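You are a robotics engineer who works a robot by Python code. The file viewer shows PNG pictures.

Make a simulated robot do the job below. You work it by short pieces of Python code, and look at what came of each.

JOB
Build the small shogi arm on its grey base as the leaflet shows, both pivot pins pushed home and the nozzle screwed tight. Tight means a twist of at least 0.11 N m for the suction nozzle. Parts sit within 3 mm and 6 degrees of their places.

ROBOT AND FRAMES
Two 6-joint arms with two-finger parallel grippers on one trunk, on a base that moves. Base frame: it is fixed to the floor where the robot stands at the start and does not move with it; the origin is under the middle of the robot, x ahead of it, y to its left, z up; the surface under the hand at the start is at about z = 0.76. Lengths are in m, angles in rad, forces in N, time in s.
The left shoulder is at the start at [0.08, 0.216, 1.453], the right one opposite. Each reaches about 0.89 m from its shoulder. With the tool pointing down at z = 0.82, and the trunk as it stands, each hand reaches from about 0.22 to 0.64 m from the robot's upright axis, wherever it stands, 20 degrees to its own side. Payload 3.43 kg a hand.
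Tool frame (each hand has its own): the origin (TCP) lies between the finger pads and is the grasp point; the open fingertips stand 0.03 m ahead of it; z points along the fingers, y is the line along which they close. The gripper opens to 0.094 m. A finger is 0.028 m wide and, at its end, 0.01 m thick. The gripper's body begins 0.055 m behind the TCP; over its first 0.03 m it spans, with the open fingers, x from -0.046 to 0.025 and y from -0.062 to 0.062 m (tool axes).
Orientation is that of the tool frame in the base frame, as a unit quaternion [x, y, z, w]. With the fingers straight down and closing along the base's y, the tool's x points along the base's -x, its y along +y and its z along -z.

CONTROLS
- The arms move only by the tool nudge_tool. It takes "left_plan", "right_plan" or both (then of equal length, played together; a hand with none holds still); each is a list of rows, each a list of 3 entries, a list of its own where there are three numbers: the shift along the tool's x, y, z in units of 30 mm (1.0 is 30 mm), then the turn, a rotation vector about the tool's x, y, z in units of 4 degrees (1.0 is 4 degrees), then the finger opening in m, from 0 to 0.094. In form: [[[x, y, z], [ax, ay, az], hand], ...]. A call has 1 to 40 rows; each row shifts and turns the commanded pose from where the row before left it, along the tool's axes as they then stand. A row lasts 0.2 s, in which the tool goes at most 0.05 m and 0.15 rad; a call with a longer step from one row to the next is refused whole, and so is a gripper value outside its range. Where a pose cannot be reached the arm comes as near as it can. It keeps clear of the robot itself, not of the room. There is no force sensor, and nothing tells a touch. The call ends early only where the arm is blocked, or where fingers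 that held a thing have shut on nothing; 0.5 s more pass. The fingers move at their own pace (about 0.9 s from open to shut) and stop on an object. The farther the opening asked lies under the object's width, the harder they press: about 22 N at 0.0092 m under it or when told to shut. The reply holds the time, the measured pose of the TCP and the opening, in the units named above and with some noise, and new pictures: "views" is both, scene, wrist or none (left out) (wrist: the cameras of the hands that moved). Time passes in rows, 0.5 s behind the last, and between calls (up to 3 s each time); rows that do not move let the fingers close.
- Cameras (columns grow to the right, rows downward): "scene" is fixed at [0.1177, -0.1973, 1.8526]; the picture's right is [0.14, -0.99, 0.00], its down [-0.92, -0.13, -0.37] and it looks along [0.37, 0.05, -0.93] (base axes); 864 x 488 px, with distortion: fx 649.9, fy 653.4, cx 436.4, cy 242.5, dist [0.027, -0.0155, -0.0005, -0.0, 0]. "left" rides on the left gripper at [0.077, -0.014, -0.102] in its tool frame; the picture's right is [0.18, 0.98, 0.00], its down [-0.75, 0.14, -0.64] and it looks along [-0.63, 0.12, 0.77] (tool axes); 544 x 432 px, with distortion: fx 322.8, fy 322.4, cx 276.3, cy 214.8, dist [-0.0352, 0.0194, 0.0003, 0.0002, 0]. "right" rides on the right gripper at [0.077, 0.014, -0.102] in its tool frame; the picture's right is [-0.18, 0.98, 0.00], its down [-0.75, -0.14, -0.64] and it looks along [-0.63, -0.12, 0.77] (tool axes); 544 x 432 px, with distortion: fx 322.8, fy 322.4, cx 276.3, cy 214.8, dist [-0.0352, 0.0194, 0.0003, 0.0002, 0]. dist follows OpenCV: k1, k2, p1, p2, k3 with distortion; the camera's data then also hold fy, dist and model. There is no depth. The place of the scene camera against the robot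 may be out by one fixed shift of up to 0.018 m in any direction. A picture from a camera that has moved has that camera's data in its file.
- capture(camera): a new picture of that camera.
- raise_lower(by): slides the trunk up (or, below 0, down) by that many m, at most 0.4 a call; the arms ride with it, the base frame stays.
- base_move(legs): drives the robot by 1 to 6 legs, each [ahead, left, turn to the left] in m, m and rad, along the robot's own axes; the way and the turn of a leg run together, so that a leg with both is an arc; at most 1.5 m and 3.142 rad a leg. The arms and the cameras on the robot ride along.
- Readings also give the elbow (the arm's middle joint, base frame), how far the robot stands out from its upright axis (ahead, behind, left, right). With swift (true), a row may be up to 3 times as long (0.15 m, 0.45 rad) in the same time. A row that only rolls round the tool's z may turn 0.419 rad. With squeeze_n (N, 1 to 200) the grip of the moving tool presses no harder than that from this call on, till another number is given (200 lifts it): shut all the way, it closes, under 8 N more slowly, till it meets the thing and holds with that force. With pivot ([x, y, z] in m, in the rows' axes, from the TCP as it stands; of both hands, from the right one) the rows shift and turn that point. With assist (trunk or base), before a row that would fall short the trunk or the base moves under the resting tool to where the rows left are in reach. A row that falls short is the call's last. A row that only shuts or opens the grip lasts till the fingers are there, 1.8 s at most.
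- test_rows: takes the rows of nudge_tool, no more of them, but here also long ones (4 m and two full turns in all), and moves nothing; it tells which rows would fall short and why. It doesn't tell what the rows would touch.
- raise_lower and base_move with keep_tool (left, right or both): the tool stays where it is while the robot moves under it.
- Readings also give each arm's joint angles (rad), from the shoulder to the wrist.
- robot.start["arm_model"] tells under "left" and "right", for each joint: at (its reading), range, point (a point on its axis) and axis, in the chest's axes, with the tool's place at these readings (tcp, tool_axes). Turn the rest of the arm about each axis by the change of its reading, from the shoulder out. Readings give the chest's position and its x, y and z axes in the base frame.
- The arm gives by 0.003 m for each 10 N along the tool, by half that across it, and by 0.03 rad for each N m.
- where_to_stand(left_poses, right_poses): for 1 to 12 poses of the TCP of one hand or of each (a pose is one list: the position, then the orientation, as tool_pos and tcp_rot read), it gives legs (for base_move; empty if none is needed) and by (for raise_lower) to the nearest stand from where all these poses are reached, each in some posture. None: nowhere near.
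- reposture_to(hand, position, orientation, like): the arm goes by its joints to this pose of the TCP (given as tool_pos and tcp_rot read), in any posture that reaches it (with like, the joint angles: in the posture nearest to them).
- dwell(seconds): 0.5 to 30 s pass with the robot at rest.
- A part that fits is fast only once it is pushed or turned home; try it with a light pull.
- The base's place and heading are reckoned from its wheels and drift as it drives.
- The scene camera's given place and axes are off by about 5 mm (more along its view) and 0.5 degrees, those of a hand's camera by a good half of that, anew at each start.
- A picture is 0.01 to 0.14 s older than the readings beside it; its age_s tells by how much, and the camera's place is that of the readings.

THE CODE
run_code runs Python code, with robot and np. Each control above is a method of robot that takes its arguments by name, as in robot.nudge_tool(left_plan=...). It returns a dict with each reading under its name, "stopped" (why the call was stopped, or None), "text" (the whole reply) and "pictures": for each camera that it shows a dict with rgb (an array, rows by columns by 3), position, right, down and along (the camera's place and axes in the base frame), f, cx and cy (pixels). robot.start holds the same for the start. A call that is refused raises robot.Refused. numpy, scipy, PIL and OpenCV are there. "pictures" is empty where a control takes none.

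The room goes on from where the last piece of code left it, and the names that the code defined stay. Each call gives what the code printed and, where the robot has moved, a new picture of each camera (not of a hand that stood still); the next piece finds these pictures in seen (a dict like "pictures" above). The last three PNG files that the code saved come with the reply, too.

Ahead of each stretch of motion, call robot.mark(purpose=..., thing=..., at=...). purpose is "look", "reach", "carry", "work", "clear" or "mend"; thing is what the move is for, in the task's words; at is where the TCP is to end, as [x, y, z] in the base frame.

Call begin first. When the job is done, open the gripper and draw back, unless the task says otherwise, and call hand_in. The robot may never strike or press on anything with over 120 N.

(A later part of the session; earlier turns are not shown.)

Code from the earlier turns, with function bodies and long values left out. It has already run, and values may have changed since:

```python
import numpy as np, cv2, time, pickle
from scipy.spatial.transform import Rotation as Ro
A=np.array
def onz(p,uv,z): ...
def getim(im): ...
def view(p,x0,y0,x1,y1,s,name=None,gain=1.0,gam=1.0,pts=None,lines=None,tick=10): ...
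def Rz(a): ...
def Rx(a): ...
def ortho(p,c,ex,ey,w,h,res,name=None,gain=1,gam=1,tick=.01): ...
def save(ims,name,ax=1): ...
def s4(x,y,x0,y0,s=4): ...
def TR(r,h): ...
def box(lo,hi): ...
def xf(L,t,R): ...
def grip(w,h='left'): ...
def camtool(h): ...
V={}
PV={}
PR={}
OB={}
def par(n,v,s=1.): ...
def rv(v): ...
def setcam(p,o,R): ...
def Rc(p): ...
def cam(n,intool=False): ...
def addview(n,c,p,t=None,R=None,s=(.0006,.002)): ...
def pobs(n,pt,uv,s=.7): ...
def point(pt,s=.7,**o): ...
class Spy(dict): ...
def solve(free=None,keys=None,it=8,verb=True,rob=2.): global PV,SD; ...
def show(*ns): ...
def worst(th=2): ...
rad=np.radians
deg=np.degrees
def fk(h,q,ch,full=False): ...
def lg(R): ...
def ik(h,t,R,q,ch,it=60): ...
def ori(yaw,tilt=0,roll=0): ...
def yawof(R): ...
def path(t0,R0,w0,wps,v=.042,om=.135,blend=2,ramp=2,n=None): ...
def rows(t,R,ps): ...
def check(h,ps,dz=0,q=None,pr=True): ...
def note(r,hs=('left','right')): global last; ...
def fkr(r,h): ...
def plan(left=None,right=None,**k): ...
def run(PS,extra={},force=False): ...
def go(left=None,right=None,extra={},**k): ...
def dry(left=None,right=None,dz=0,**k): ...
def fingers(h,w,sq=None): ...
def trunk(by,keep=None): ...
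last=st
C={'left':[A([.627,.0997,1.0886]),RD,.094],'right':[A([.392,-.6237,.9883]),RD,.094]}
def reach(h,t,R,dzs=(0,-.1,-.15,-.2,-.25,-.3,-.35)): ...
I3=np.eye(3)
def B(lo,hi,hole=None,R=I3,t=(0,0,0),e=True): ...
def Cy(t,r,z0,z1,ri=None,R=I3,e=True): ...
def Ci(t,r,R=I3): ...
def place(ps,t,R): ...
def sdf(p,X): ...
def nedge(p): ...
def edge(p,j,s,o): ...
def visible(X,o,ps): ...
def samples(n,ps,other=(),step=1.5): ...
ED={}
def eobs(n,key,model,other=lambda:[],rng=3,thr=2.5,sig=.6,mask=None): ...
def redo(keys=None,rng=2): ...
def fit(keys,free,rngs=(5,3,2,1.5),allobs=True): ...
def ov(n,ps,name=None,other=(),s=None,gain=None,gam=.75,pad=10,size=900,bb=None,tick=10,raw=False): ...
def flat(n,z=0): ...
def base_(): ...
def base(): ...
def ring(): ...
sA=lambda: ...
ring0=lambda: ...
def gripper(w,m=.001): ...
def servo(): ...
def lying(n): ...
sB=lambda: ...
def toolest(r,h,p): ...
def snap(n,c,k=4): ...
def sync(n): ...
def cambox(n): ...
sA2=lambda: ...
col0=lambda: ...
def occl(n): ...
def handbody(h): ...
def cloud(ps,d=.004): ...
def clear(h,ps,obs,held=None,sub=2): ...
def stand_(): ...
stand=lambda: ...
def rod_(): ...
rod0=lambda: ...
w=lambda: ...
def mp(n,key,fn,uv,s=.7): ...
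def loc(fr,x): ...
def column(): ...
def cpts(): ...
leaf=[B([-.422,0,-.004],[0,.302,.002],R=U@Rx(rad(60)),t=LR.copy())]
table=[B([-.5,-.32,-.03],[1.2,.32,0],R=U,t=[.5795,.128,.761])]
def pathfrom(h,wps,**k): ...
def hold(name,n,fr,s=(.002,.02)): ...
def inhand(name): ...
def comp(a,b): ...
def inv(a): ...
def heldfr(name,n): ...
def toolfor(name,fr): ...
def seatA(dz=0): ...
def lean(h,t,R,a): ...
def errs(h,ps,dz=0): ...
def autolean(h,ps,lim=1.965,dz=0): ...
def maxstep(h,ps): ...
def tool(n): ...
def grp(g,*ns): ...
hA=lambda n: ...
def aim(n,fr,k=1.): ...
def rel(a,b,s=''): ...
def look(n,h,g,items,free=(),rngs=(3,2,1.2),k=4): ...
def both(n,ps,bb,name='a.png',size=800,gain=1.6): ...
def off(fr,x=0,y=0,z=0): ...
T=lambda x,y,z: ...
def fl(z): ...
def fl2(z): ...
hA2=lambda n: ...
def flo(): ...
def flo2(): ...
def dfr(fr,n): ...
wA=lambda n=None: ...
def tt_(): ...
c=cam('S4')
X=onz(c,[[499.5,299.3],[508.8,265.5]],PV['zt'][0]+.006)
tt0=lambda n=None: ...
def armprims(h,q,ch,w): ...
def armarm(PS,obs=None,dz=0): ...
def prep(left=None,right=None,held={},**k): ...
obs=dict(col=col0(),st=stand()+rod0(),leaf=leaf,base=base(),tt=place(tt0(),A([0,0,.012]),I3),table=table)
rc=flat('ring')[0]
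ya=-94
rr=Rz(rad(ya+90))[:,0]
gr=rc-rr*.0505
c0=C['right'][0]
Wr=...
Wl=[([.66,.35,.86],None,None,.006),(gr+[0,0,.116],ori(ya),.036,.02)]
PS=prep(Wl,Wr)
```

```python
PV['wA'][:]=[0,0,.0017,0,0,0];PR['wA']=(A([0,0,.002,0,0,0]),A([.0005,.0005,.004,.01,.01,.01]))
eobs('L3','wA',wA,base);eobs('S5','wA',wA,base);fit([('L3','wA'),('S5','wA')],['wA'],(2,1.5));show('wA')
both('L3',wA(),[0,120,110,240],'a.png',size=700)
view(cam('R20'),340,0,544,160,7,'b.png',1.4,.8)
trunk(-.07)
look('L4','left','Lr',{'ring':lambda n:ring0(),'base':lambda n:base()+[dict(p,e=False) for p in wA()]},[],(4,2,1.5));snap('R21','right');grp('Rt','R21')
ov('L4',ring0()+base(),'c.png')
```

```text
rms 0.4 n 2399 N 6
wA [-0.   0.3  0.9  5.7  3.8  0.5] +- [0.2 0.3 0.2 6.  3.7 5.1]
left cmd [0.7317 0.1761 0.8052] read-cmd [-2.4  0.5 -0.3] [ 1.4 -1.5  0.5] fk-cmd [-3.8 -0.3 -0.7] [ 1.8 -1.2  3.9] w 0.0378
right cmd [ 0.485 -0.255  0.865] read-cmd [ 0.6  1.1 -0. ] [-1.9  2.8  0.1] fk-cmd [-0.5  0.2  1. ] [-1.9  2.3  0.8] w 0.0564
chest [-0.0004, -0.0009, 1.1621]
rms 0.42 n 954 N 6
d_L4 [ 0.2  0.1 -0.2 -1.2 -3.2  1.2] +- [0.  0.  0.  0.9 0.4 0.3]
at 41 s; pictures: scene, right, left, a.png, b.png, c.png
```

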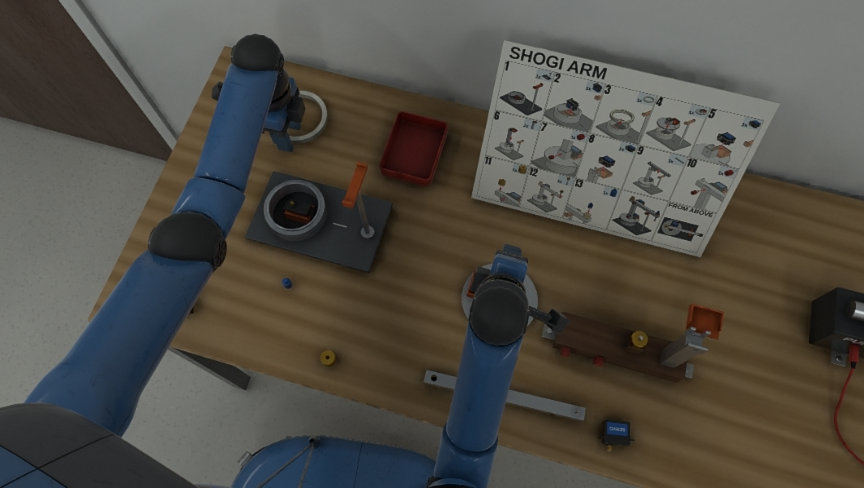

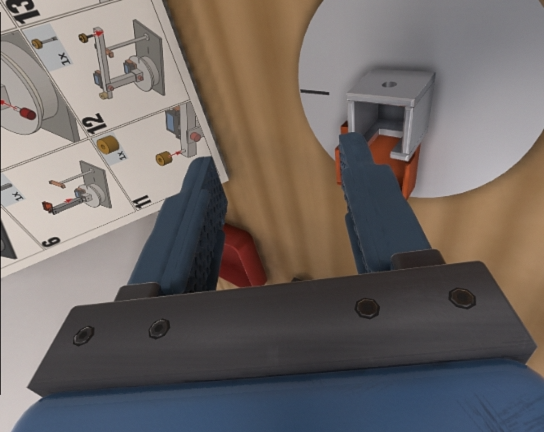

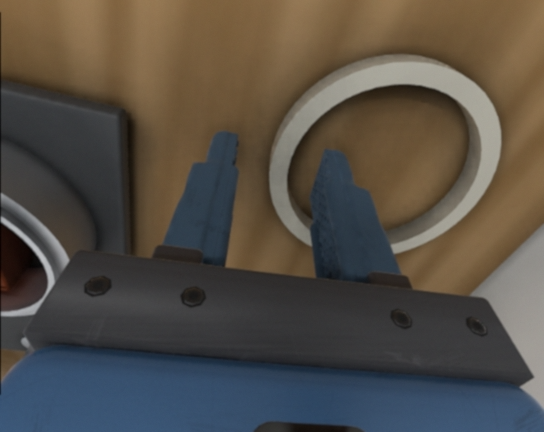

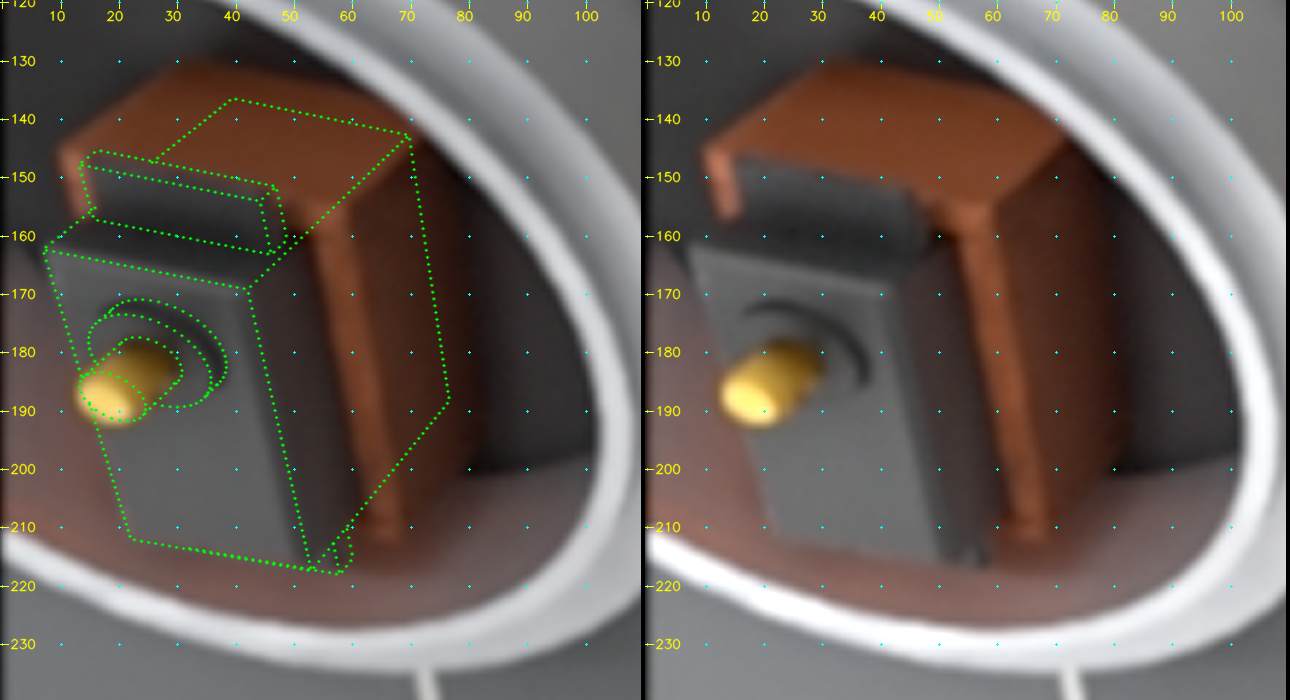

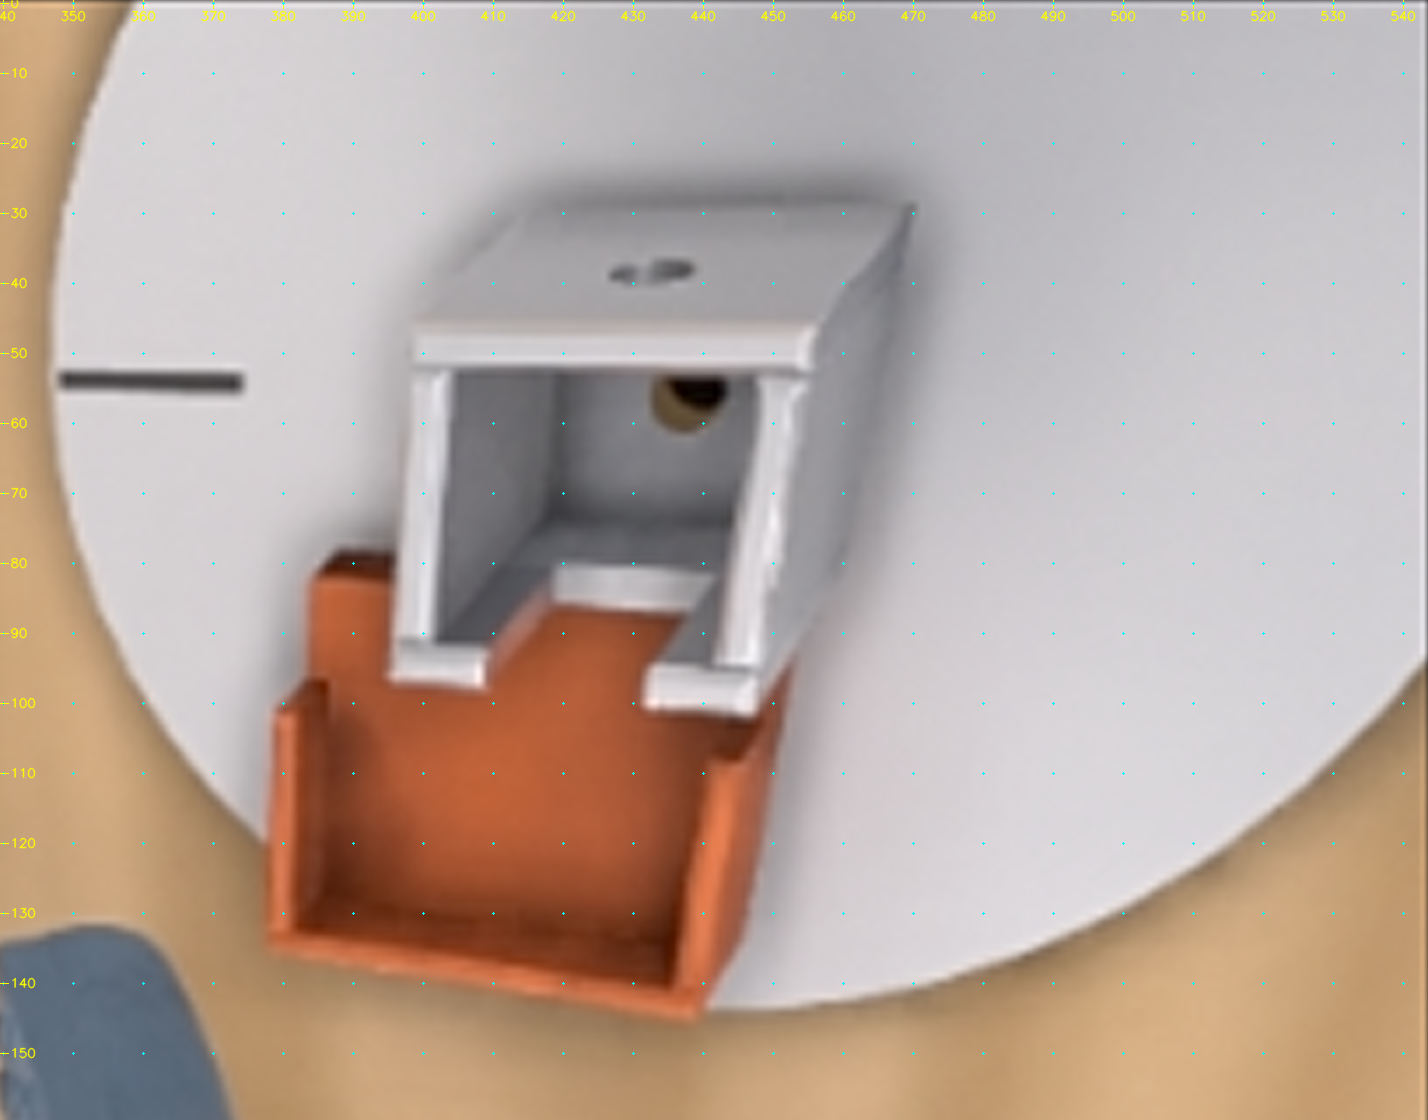

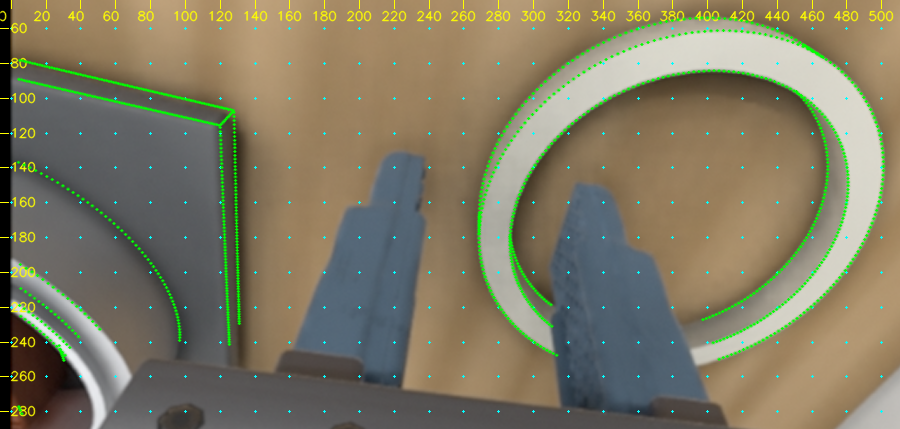

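```python
for n in('R10','R11','R12','R14','R16','R17','R18','R19'):
    for k in [k for k in ED if k[0]==n]: ED.pop(k);OB.pop(k,None)
t=time.time();fit(list(ED),None,(1.5,));print(time.time()-t);show('zt','rg','ring','drum','plate','c_left','c_right','g_Lr','tip')
rc=flat('ring')[0];gr=rc-rr*.0505
go(left=[(*aim('L4',(gr+[0,0,.0365],ori(ya))),.026,.005)],blend=1)
fingers('left',0)
snap('L5','left');grp('Lr','L5');eobs('L5','base',base);fit([('L5','base')],['d_L5'],(3,2))
hold('hR','L5',(flat('ring')[0],Rz(rad(ya+90))),[.002,.002,.002,.03,.03,1e-5]);hR=lambda n:place(ring(),*heldfr('hR',n))
eobs('L5','hR',lambda:hR('L5'));fit([('L5','hR')],['hR'],(5,3,1.5));show('hR');print(inhand('hR'))
ov('L5',hR('L5'),'a.png')
```

```text
rms 0.31 n 20898 N 391
6.21143102645874
zt [759.1] +- [0.7]
rg [56.  47.2 11.7] +- [0.1 0.1 0. ]
ring [782.6 172.4  -0. ] +- [0.7 0.7 0.1]
drum [54.  43.8 39.1 46.8 43.1 11.4] +- [0.1 0.1 0.1 0.1 0.1 0.1]
plate [-74.3 159.2  69.5  10.6] +- [0.1 0.3 0.1 0.1]
c_left [ 0.  -1.2  1.2  5.8  7.3 -1.2] +- [0.5 0.4 0.7 1.9 2.  1.8]
c_right [ 2.5 -0.   2.9  1.1 -1.2 -3.1] +- [0.4 0.3 0.4 1.5 1.6 1.6]
g_Lr [ 0.5  0.3 -0.2 -0.8 -2.5  0.6] +- [0.7 0.7 0.7 2.  1.9 1.8]
tip [13.3 29.9  0.3] +- [0.2 0.5 0.2]
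left cmd [0.7349 0.1754 0.7966] read-cmd [-3.7  0.3 -1.5] [ 3.8 -2.3 -3.3] fk-cmd [-4.2  0.2 -1.3] [ 2.7 -4.9 -2.5] w 0.0258
left cmd [0.7349 0.1754 0.7966] read-cmd [-3.6  0.2 -1.8] [ 3.8 -2.3 -3.3] fk-cmd [-3.9  0.1 -1.5] [ 2.7 -5.  -2.5] w 0.0092
rms 0.5 n 329 N 6
rms 0.24 n 498 N 6
hR [ 0.4 -0.  -0.1 -0.7  1.3 -0. ] +- [0.1 0.  0.1 1.1 1.4 0. ]
(array([-0.0005,  0.0509,  0.0358]), array([[ 0.005 ,  1.    ,  0.0008],
       [ 1.    , -0.005 ,  0.0034],
       [ 0.0034,  0.0008, -1.    ]]))
at 43 s; pictures: scene, left, a.png
```

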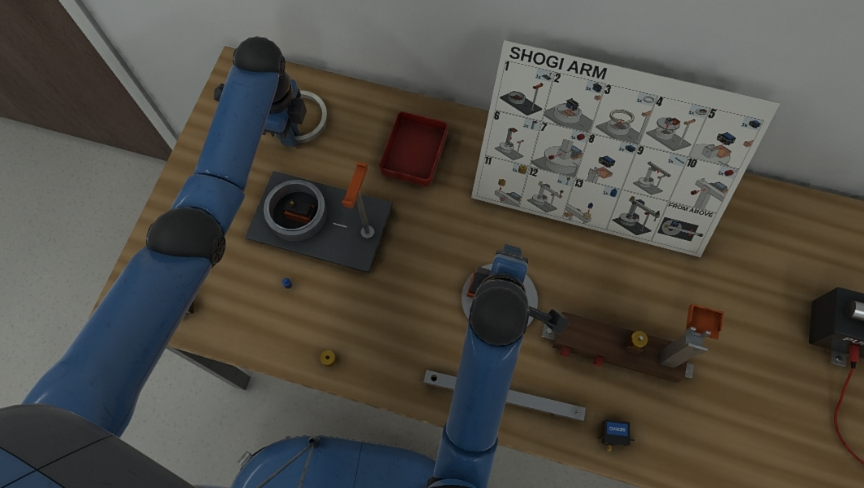

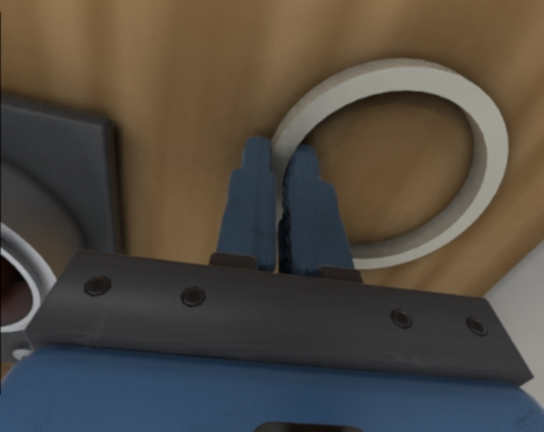

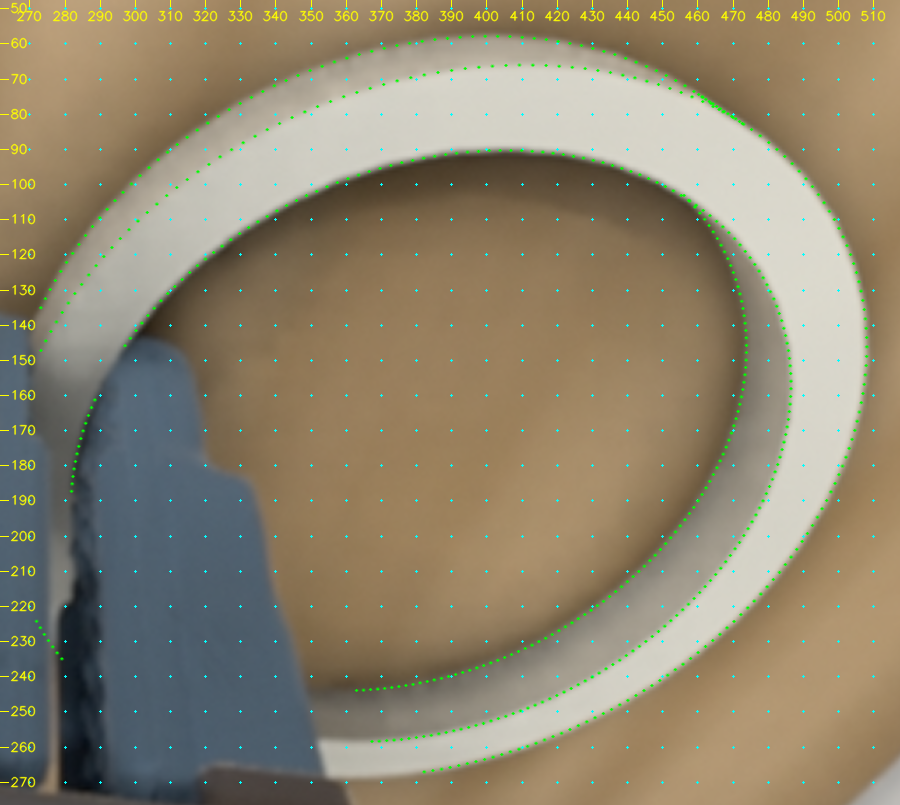

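```python
def seatR(dz=0): return flat('base',PV['drum'][2]+dz)[0],Rz(rad(ya+90))
robot.mark(purpose='carry',thing='bearing ring onto the drum',at=toolfor('hR',seatR())[0].tolist())
trunk(.16)
look('L6','left','Lr',{'hR':hR,'base':lambda n:base()+[dict(p,e=False) for p in wA()]},[],(4,2,1.5))
print(abs(getim(V['L6']['pic'])-getim(V['L5']['pic']))[70:85,380:420].mean(),np.abs(OB[('L6','hR')]()).mean(),np.abs(OB[('L5','hR')]()).mean())
ov('L6',hR('L6'),'a.png')
```

```text
left cmd [0.7349 0.1754 0.9566] read-cmd [-2.2 -0.4 -3.5] [ 5.3 -0.9 -3.3] fk-cmd [-3.1  0.6 -1.9] [ 2.9 -2.7 -0.5] w 0.0091
right cmd [ 0.485 -0.255  1.025] read-cmd [ 0.7  1.1 -0.7] [-1.9  2.8  0.1] fk-cmd [0.6 0.7 0.4] [-2.1  1.8  0.8] w 0.0564
chest [0.0004, -0.0004, 1.3231]
rms 0.34 n 2026 N 6
d_L6 [ 0.2  1.   0.4  2.4  1.7 -2.9] +- [0.1 0.1 0.2 0.6 0.7 0.5]
3.8570833 0.3968540623352094 0.21896850047652705
at 45 s; pictures: scene, right, left, a.png
```

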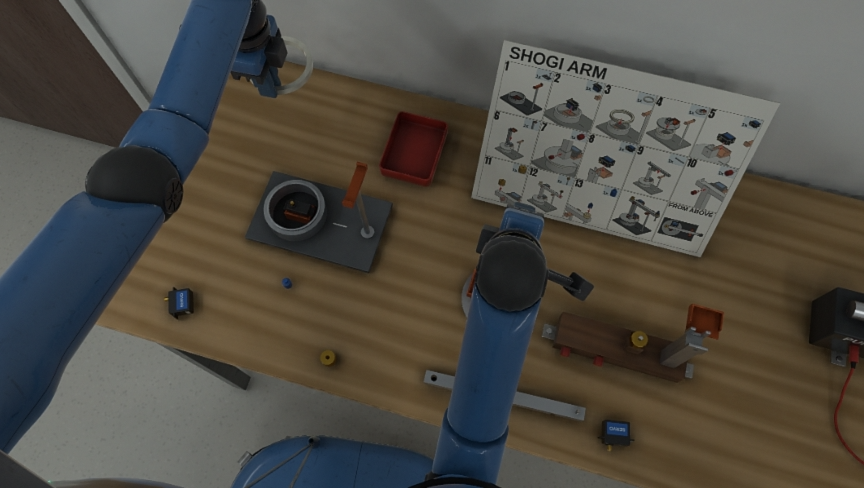

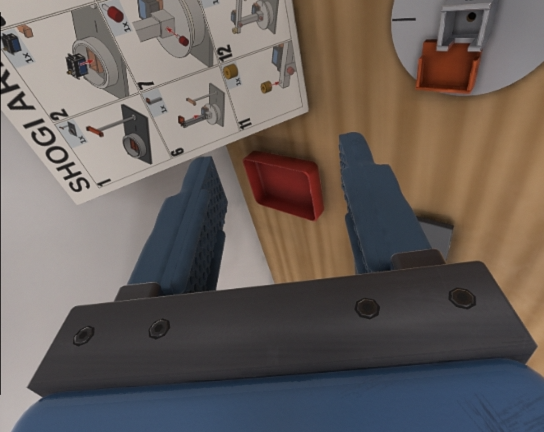

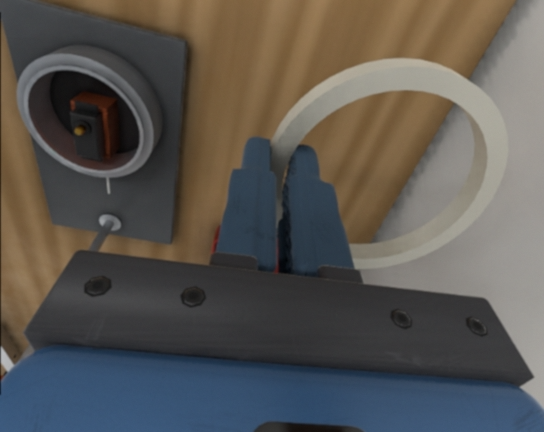

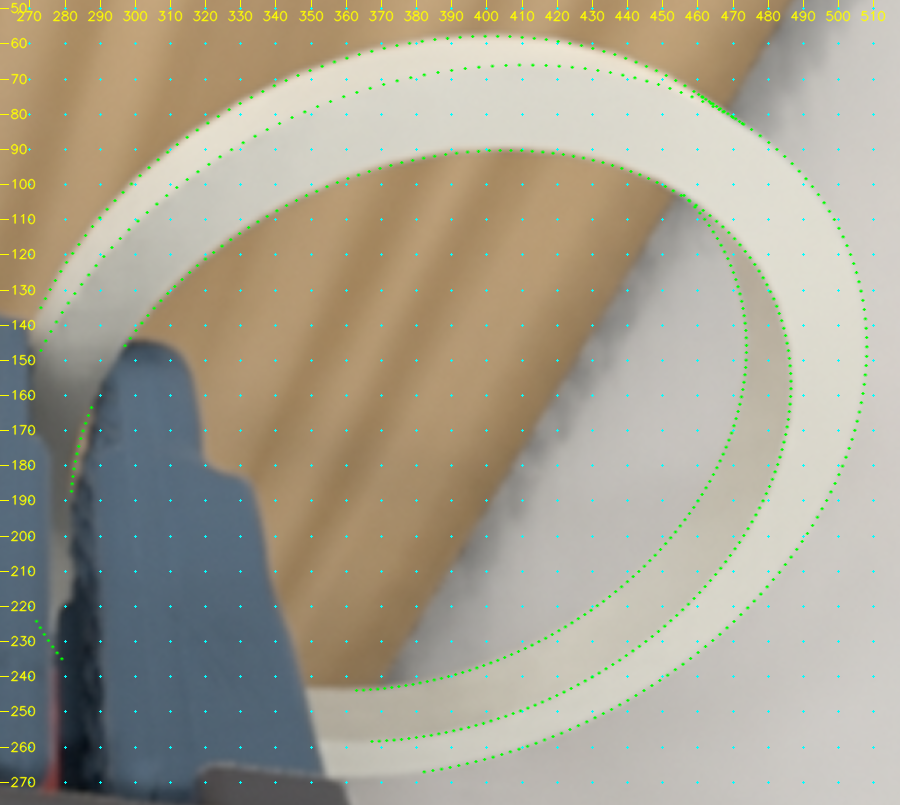

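```python
snap('R22','right');grp('Rt','R22')
obs['base']=base()+wA()
PS=prep([(*aim('L6',toolfor('hR',seatR(.04)),.6),None,.035),(*aim('L6',toolfor('hR',seatR(.0085)),.6),None,.012)],held={'left':place(ring(),*inhand('hR'))})
run(PS)
bs_=lambda n:base()+[dict(p,e=False) for p in wA()]
it={'hR':hR,'base':bs_}
look('L7','left','Lb1',it,['g_Lb1','hR'],(5,3,1.5));rel(seatR(),heldfr('hR','L7'))
both('L7',hR('L7')+base(),[230,10,544,290],size=950,gain=1.3)
```

```text
left 12 rows err 0.0000 margin [1.68 1.13 0.59 2.86 0.05 1.42] end [-0.19  0.3   1.58  0.   -1.87 -1.46] elbow [0.22 0.19 0.99] minz 0.99 maxdq 0.21
  step 0.032 0.001
left clear {'held-base': (8.0, 11), 'fing-base': (11.4, 11)}
arm-arm 0.279 @11 links-obs 0.084 @11
left cmd [0.5296 0.1308 0.8437] read-cmd [-2.4  1.9 -1.7] [-1.9 -5.2  0.7] fk-cmd [-1.3  2.2 -2.1] [-1.5 -4.7 -3.2] w 0.0091
rms 0.35 n 2397 N 18
d_L7 [ 0.2  0.2 -0.2 -1.3 -0.7 -1.3] +- [0.5 0.5 0.5 1.4 1.4 1.3]
g_Lb1 [ 0.8  0.7 -0.6 -5.  -2.7 -5.1] +- [0.5 0.5 0.5 1.5 1.6 1.4]
hR [ 0.4 -0.  -0.1 -1.4  2.2 -0. ] +- [0.  0.  0.1 0.7 0.9 0. ]
 mm [-0.38  1.29  7.78] deg [-0.66 -0.33 -0.38]
at 48 s; pictures: scene, left, a.png
```

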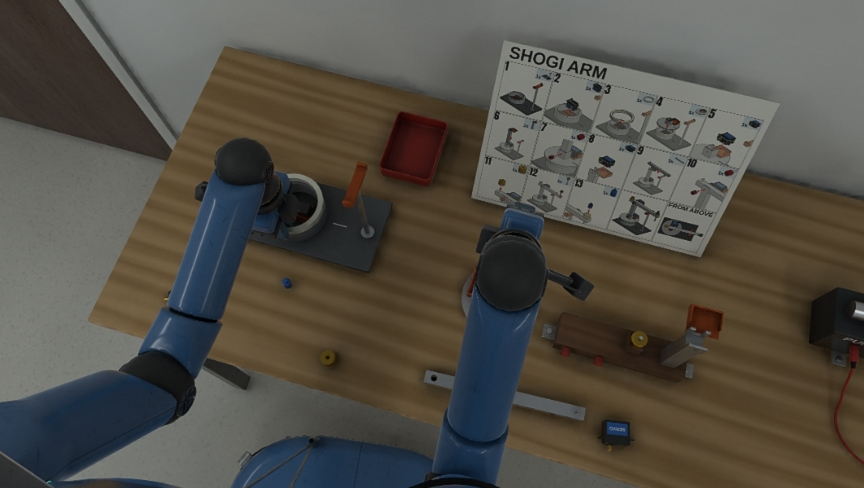

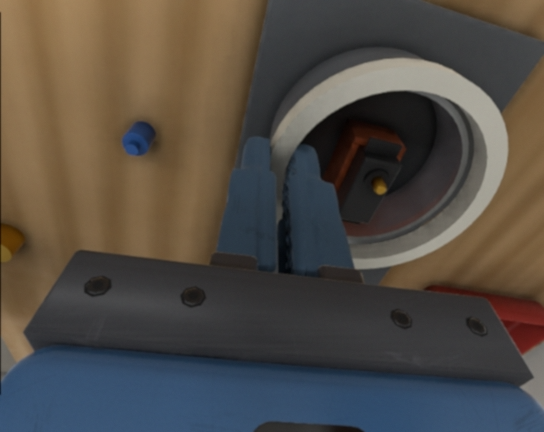

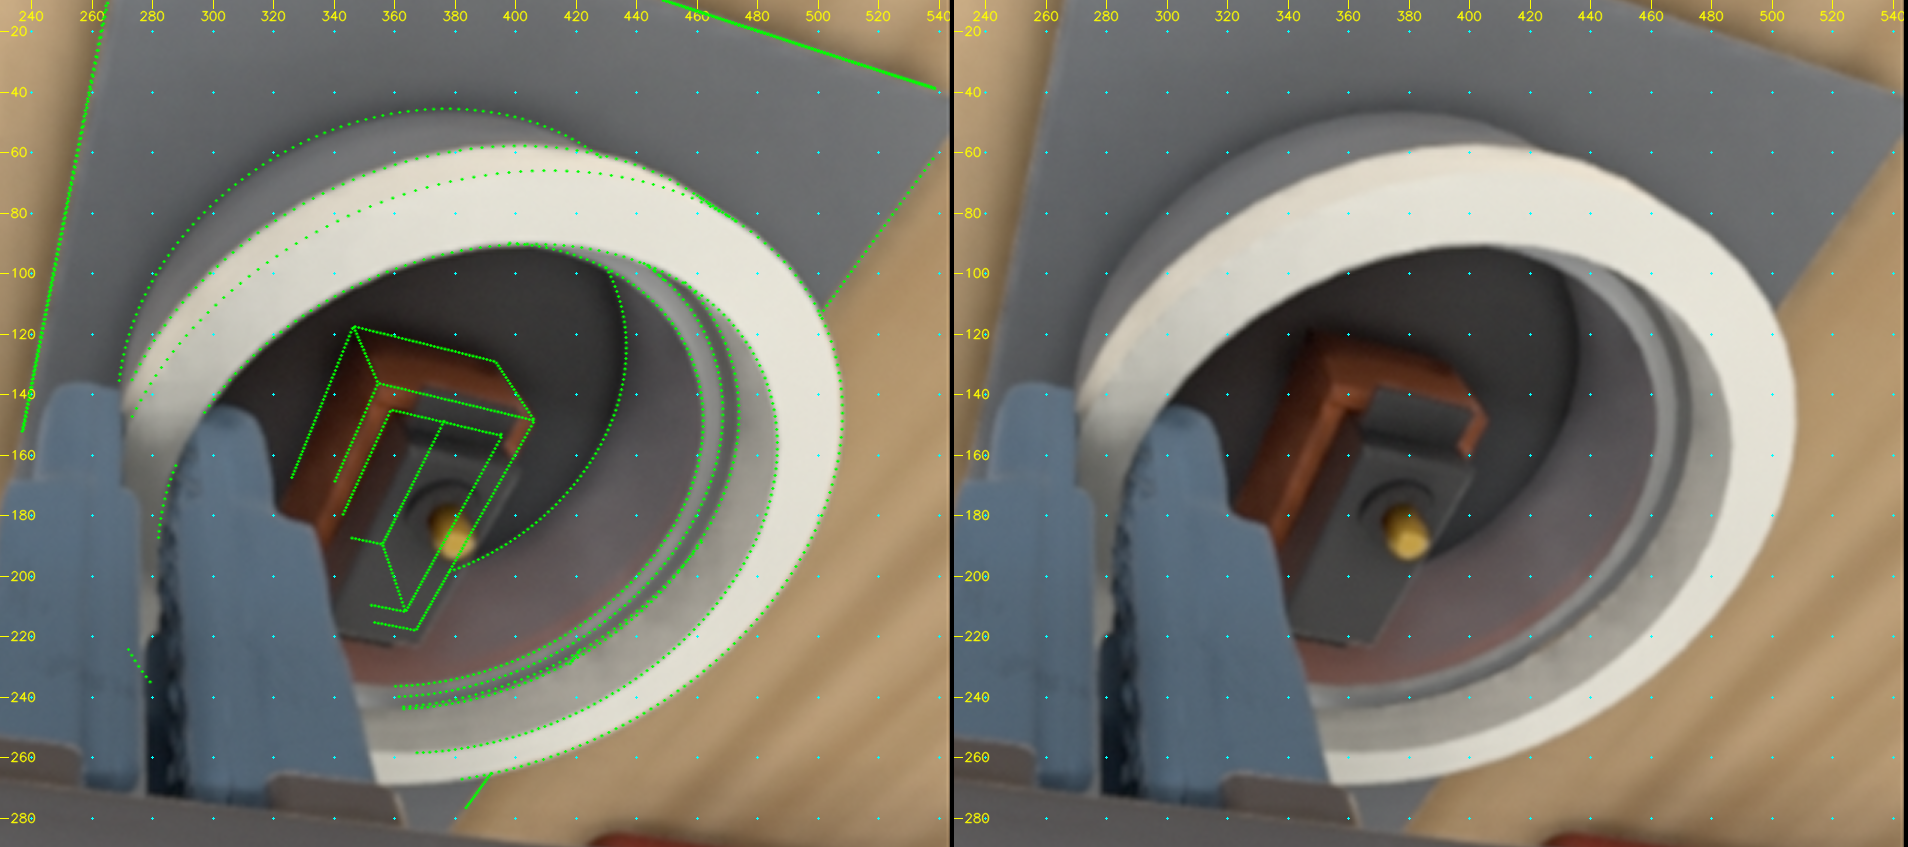

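```python
solve();rel(seatR(),heldfr('hR','L7'));show('c_left','g_Lb1')
T=lambda x,y,z,n='L7':aim(n,toolfor('hR',off(seatR(),x,y,z)))
go([(*T(0,0,6.5),None,.0012),(*T(0,0,1.5),None,.002)],blend=1)
look('L8','left','Lb1',it,[],(4,2,1.5));rel(seatR(),heldfr('hR','L8'))
both('L8',hR('L8')+base(),[230,10,544,290],size=950,gain=1.3)
```

```text
rms 0.32 n 25152 N 421
 mm [-0.34  1.24  7.47] deg [-0.57 -0.46 -0.22]
c_left [ 0.2 -1.3  1.3  4.5  7.6  0.2] +- [0.4 0.3 0.6 1.6 1.7 1.6]
g_Lb1 [ 0.6  0.3 -0.6 -2.9 -3.4 -2.9] +- [0.7 0.7 0.7 2.  2.  1.9]
left cmd [0.5301 0.129  0.8382] read-cmd [-3.   1.4 -2.8] [ 2.2 -1.7 -4.5] fk-cmd [-1.6  2.2 -3.3] [ 1.9 -0.3 -1.5] w 0.0091
rms 0.37 n 1306 N 6
d_L8 [-0.4 -0.1 -0.2 -2.4  0.5 -0.6] +- [0.1 0.1 0.1 0.7 0.7 0.6]
 mm [-0.24  0.07  0.19] deg [0.09 0.29 0.02]
at 49 s; pictures: scene, left, a.png
```

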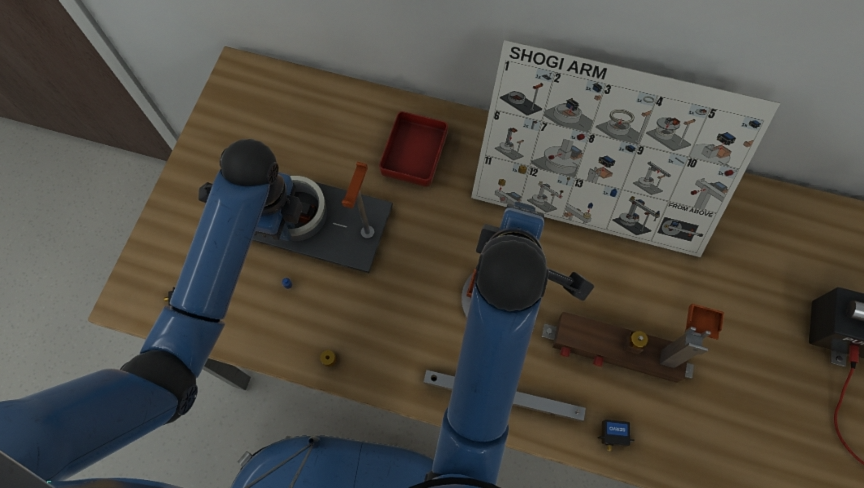

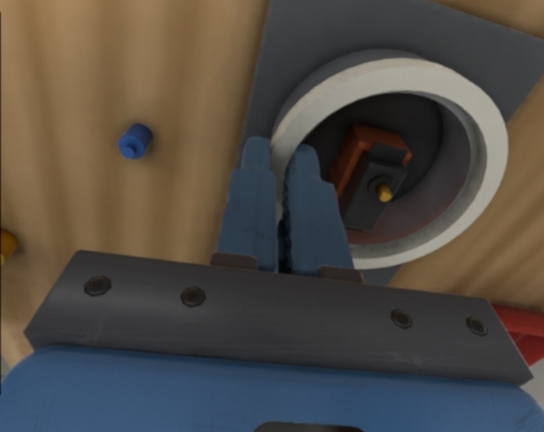

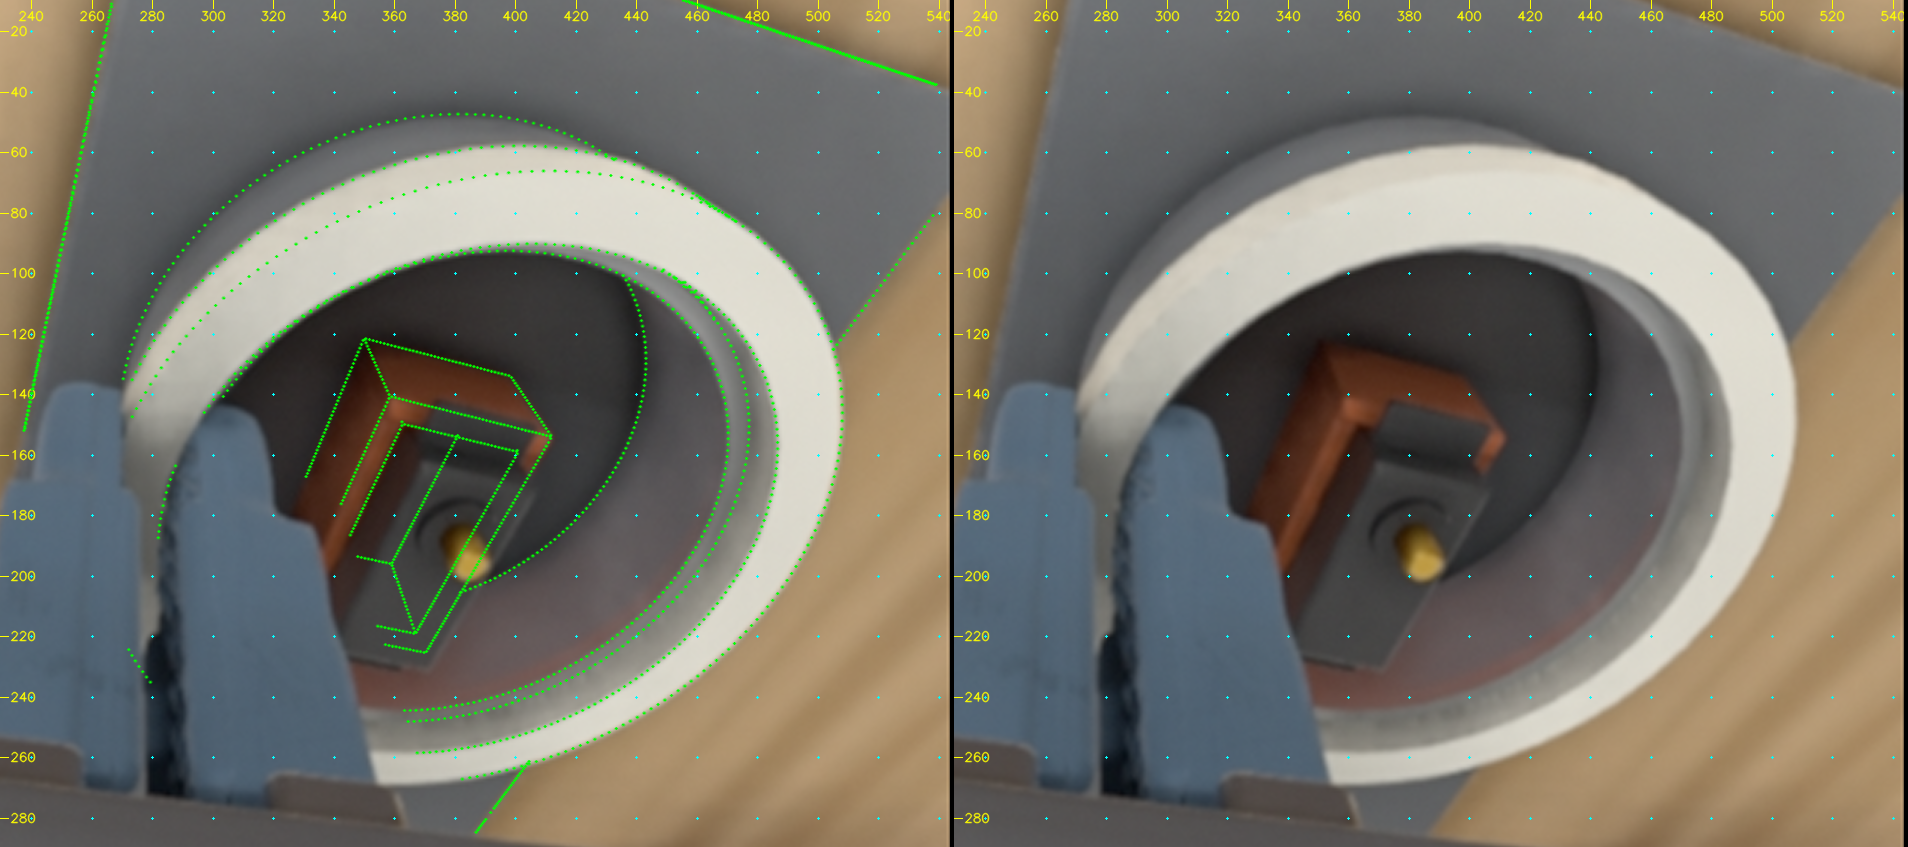

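```python
robot.mark(purpose='clear',thing='bearing ring',at=(C['left'][0]+[0,0,.04]).tolist())
fingers('left',.024)
def tt_():
    r,h,so,sh,sw,rh=PV['ttm'];b0,b1,bv,bf,bw,bt,bs=PV['tbr'];zh,rp=PV['thole'];Rh=Rx(np.pi/2);ps,zs,h0,m0,m1=PV['tx']
    return [Cy([0,0,0],r,h0,h),B([-so,-so,h],[so,-so+sw,sh]),B([-so,-so+sw,h],[-so+sw,so-sw,sh]),B([so-sw,-so+sw,h],[so,so-sw,sh]),B([-so,so-sw,h],[-ps,so,sh]),B([ps,so-sw,h],[so,so,sh]),B([-ps,so-sw,h],[ps,so,zs]),
       B([b0,so,h],[b1,bv,bf]),B([b0,bs,bf],[b0+bt,bv,bw]),B([b1-bt,bs,bf],[b1,bv,bw]),B([b0,bv-bt,bf],[b1,bv,bw]),Ci([0,-so,zh],rp,Rh),Ci([0,0,h],rh),B([m0,-.001,h],[m1,.001,h+.00005])]
def tpts(fr):
    r,h,so,sh,sw,rh=PV['ttm'];b0,b1,bv,bf,bw,bt,bs=PV['tbr'];zh,rp=PV['thole'];ps,zs,h0,m0,m1=PV['tx']
    return loc(fr,[[so,-so,sh],[-so,-so,sh],[-so,so,sh],[so,so,sh],[ps,so,sh],[-ps,so,sh],[ps,so-sw,zs],[ps,so,zs],[-so,-so,h],[rp,-so,zh],[-rp,-so,zh],[b1,so,bf],[b1,bv,bw],[b0,bv,bw],[b1,bs,bw],[b0,bs,bw],[b0,bv,h],[m1,0,h],[m0,0,h]])
par('tt',[.473,-.255,rad(-8.5)],[.02,.02,.2]);par('ttm',[.066,.006,.016,.034,.0035,.0033],.003);par('tbr',[-.013,.0335,.054,.014,.023,.003,.027],.004);par('thole',[.022,.0033],.004);par('tx',[.007,.015,0,.046,.065],[.002,.004,.004,.003,.003])
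mp('R20','tp',lambda:tpts(flat('tt')),[[398.7,46],[456,46.3],[447.8,102],[395.3,96.7],[409,98],[431.3,100.7],[418.5,80.2],[418.3,85.5],[469.5,28.5],[426.5,38.7],[439,38],[384,81.5],[377.5,135],[439.7,145.3],[378.7,101],[446,108.3],[446.5,131],[348,54],[374.3,54.2]],.5)
tf=['tt','ttm','tbr','thole','tx'];solve(tf,[('R20','tp')],rob=20)
for n in('R20','R21','R22'):eobs(n,'tt',tt0)
ks=[k for k in ED if k[1]=='tt'];fit(ks,['g_Rt','d_R20','d_R21','d_R22','tt'],(3,2));fit(ks,tf+['g_Rt','d_R20','d_R21','d_R22'],(2,1.5,1.2));show(*tf,'g_Rt')
both('R21',tt0(),[290,0,544,210],size=950,gain=1.3);save([ov('R20',tt0()),ov('S4',tt0(),size=700)],'b.png')
```

```text
left cmd [0.5301 0.129  0.8382] read-cmd [-2.1  1.  -1.9] [ 2.3  1.2 -3.1] fk-cmd [-1.4  2.2 -2.7] [ 1.9 -0.3 -1.5] w 0.0244
rms 0.7 n 38 N 23
rms 0.44 n 2481 N 27
rms 0.3 n 2852 N 47
tt [ 473.5 -254.5 -171.3] +- [0.3 0.1 3.1]
ttm [65.9  4.8 16.1 35.4  3.5  3.3] +- [0.1 1.  0.  1.  0.  0.1]
tbr [-13.4  33.1  55.7  13.   22.1   2.7  27.2] +- [0.1 0.1 0.2 1.  1.  0.1 0.2]
thole [22.6  3.4] +- [1.  0.1]
tx [ 7.3 15.3  4.8 44.  65.1] +- [0.1 1.  1.  0.4 0.4]
g_Rt [-0.1 -1.3 -0.7  0.2 -0.3  0.1] +- [0.4 0.4 0.8 1.3 1.2 2.9]
at 50 s; pictures: scene, left, a.png, b.png
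```

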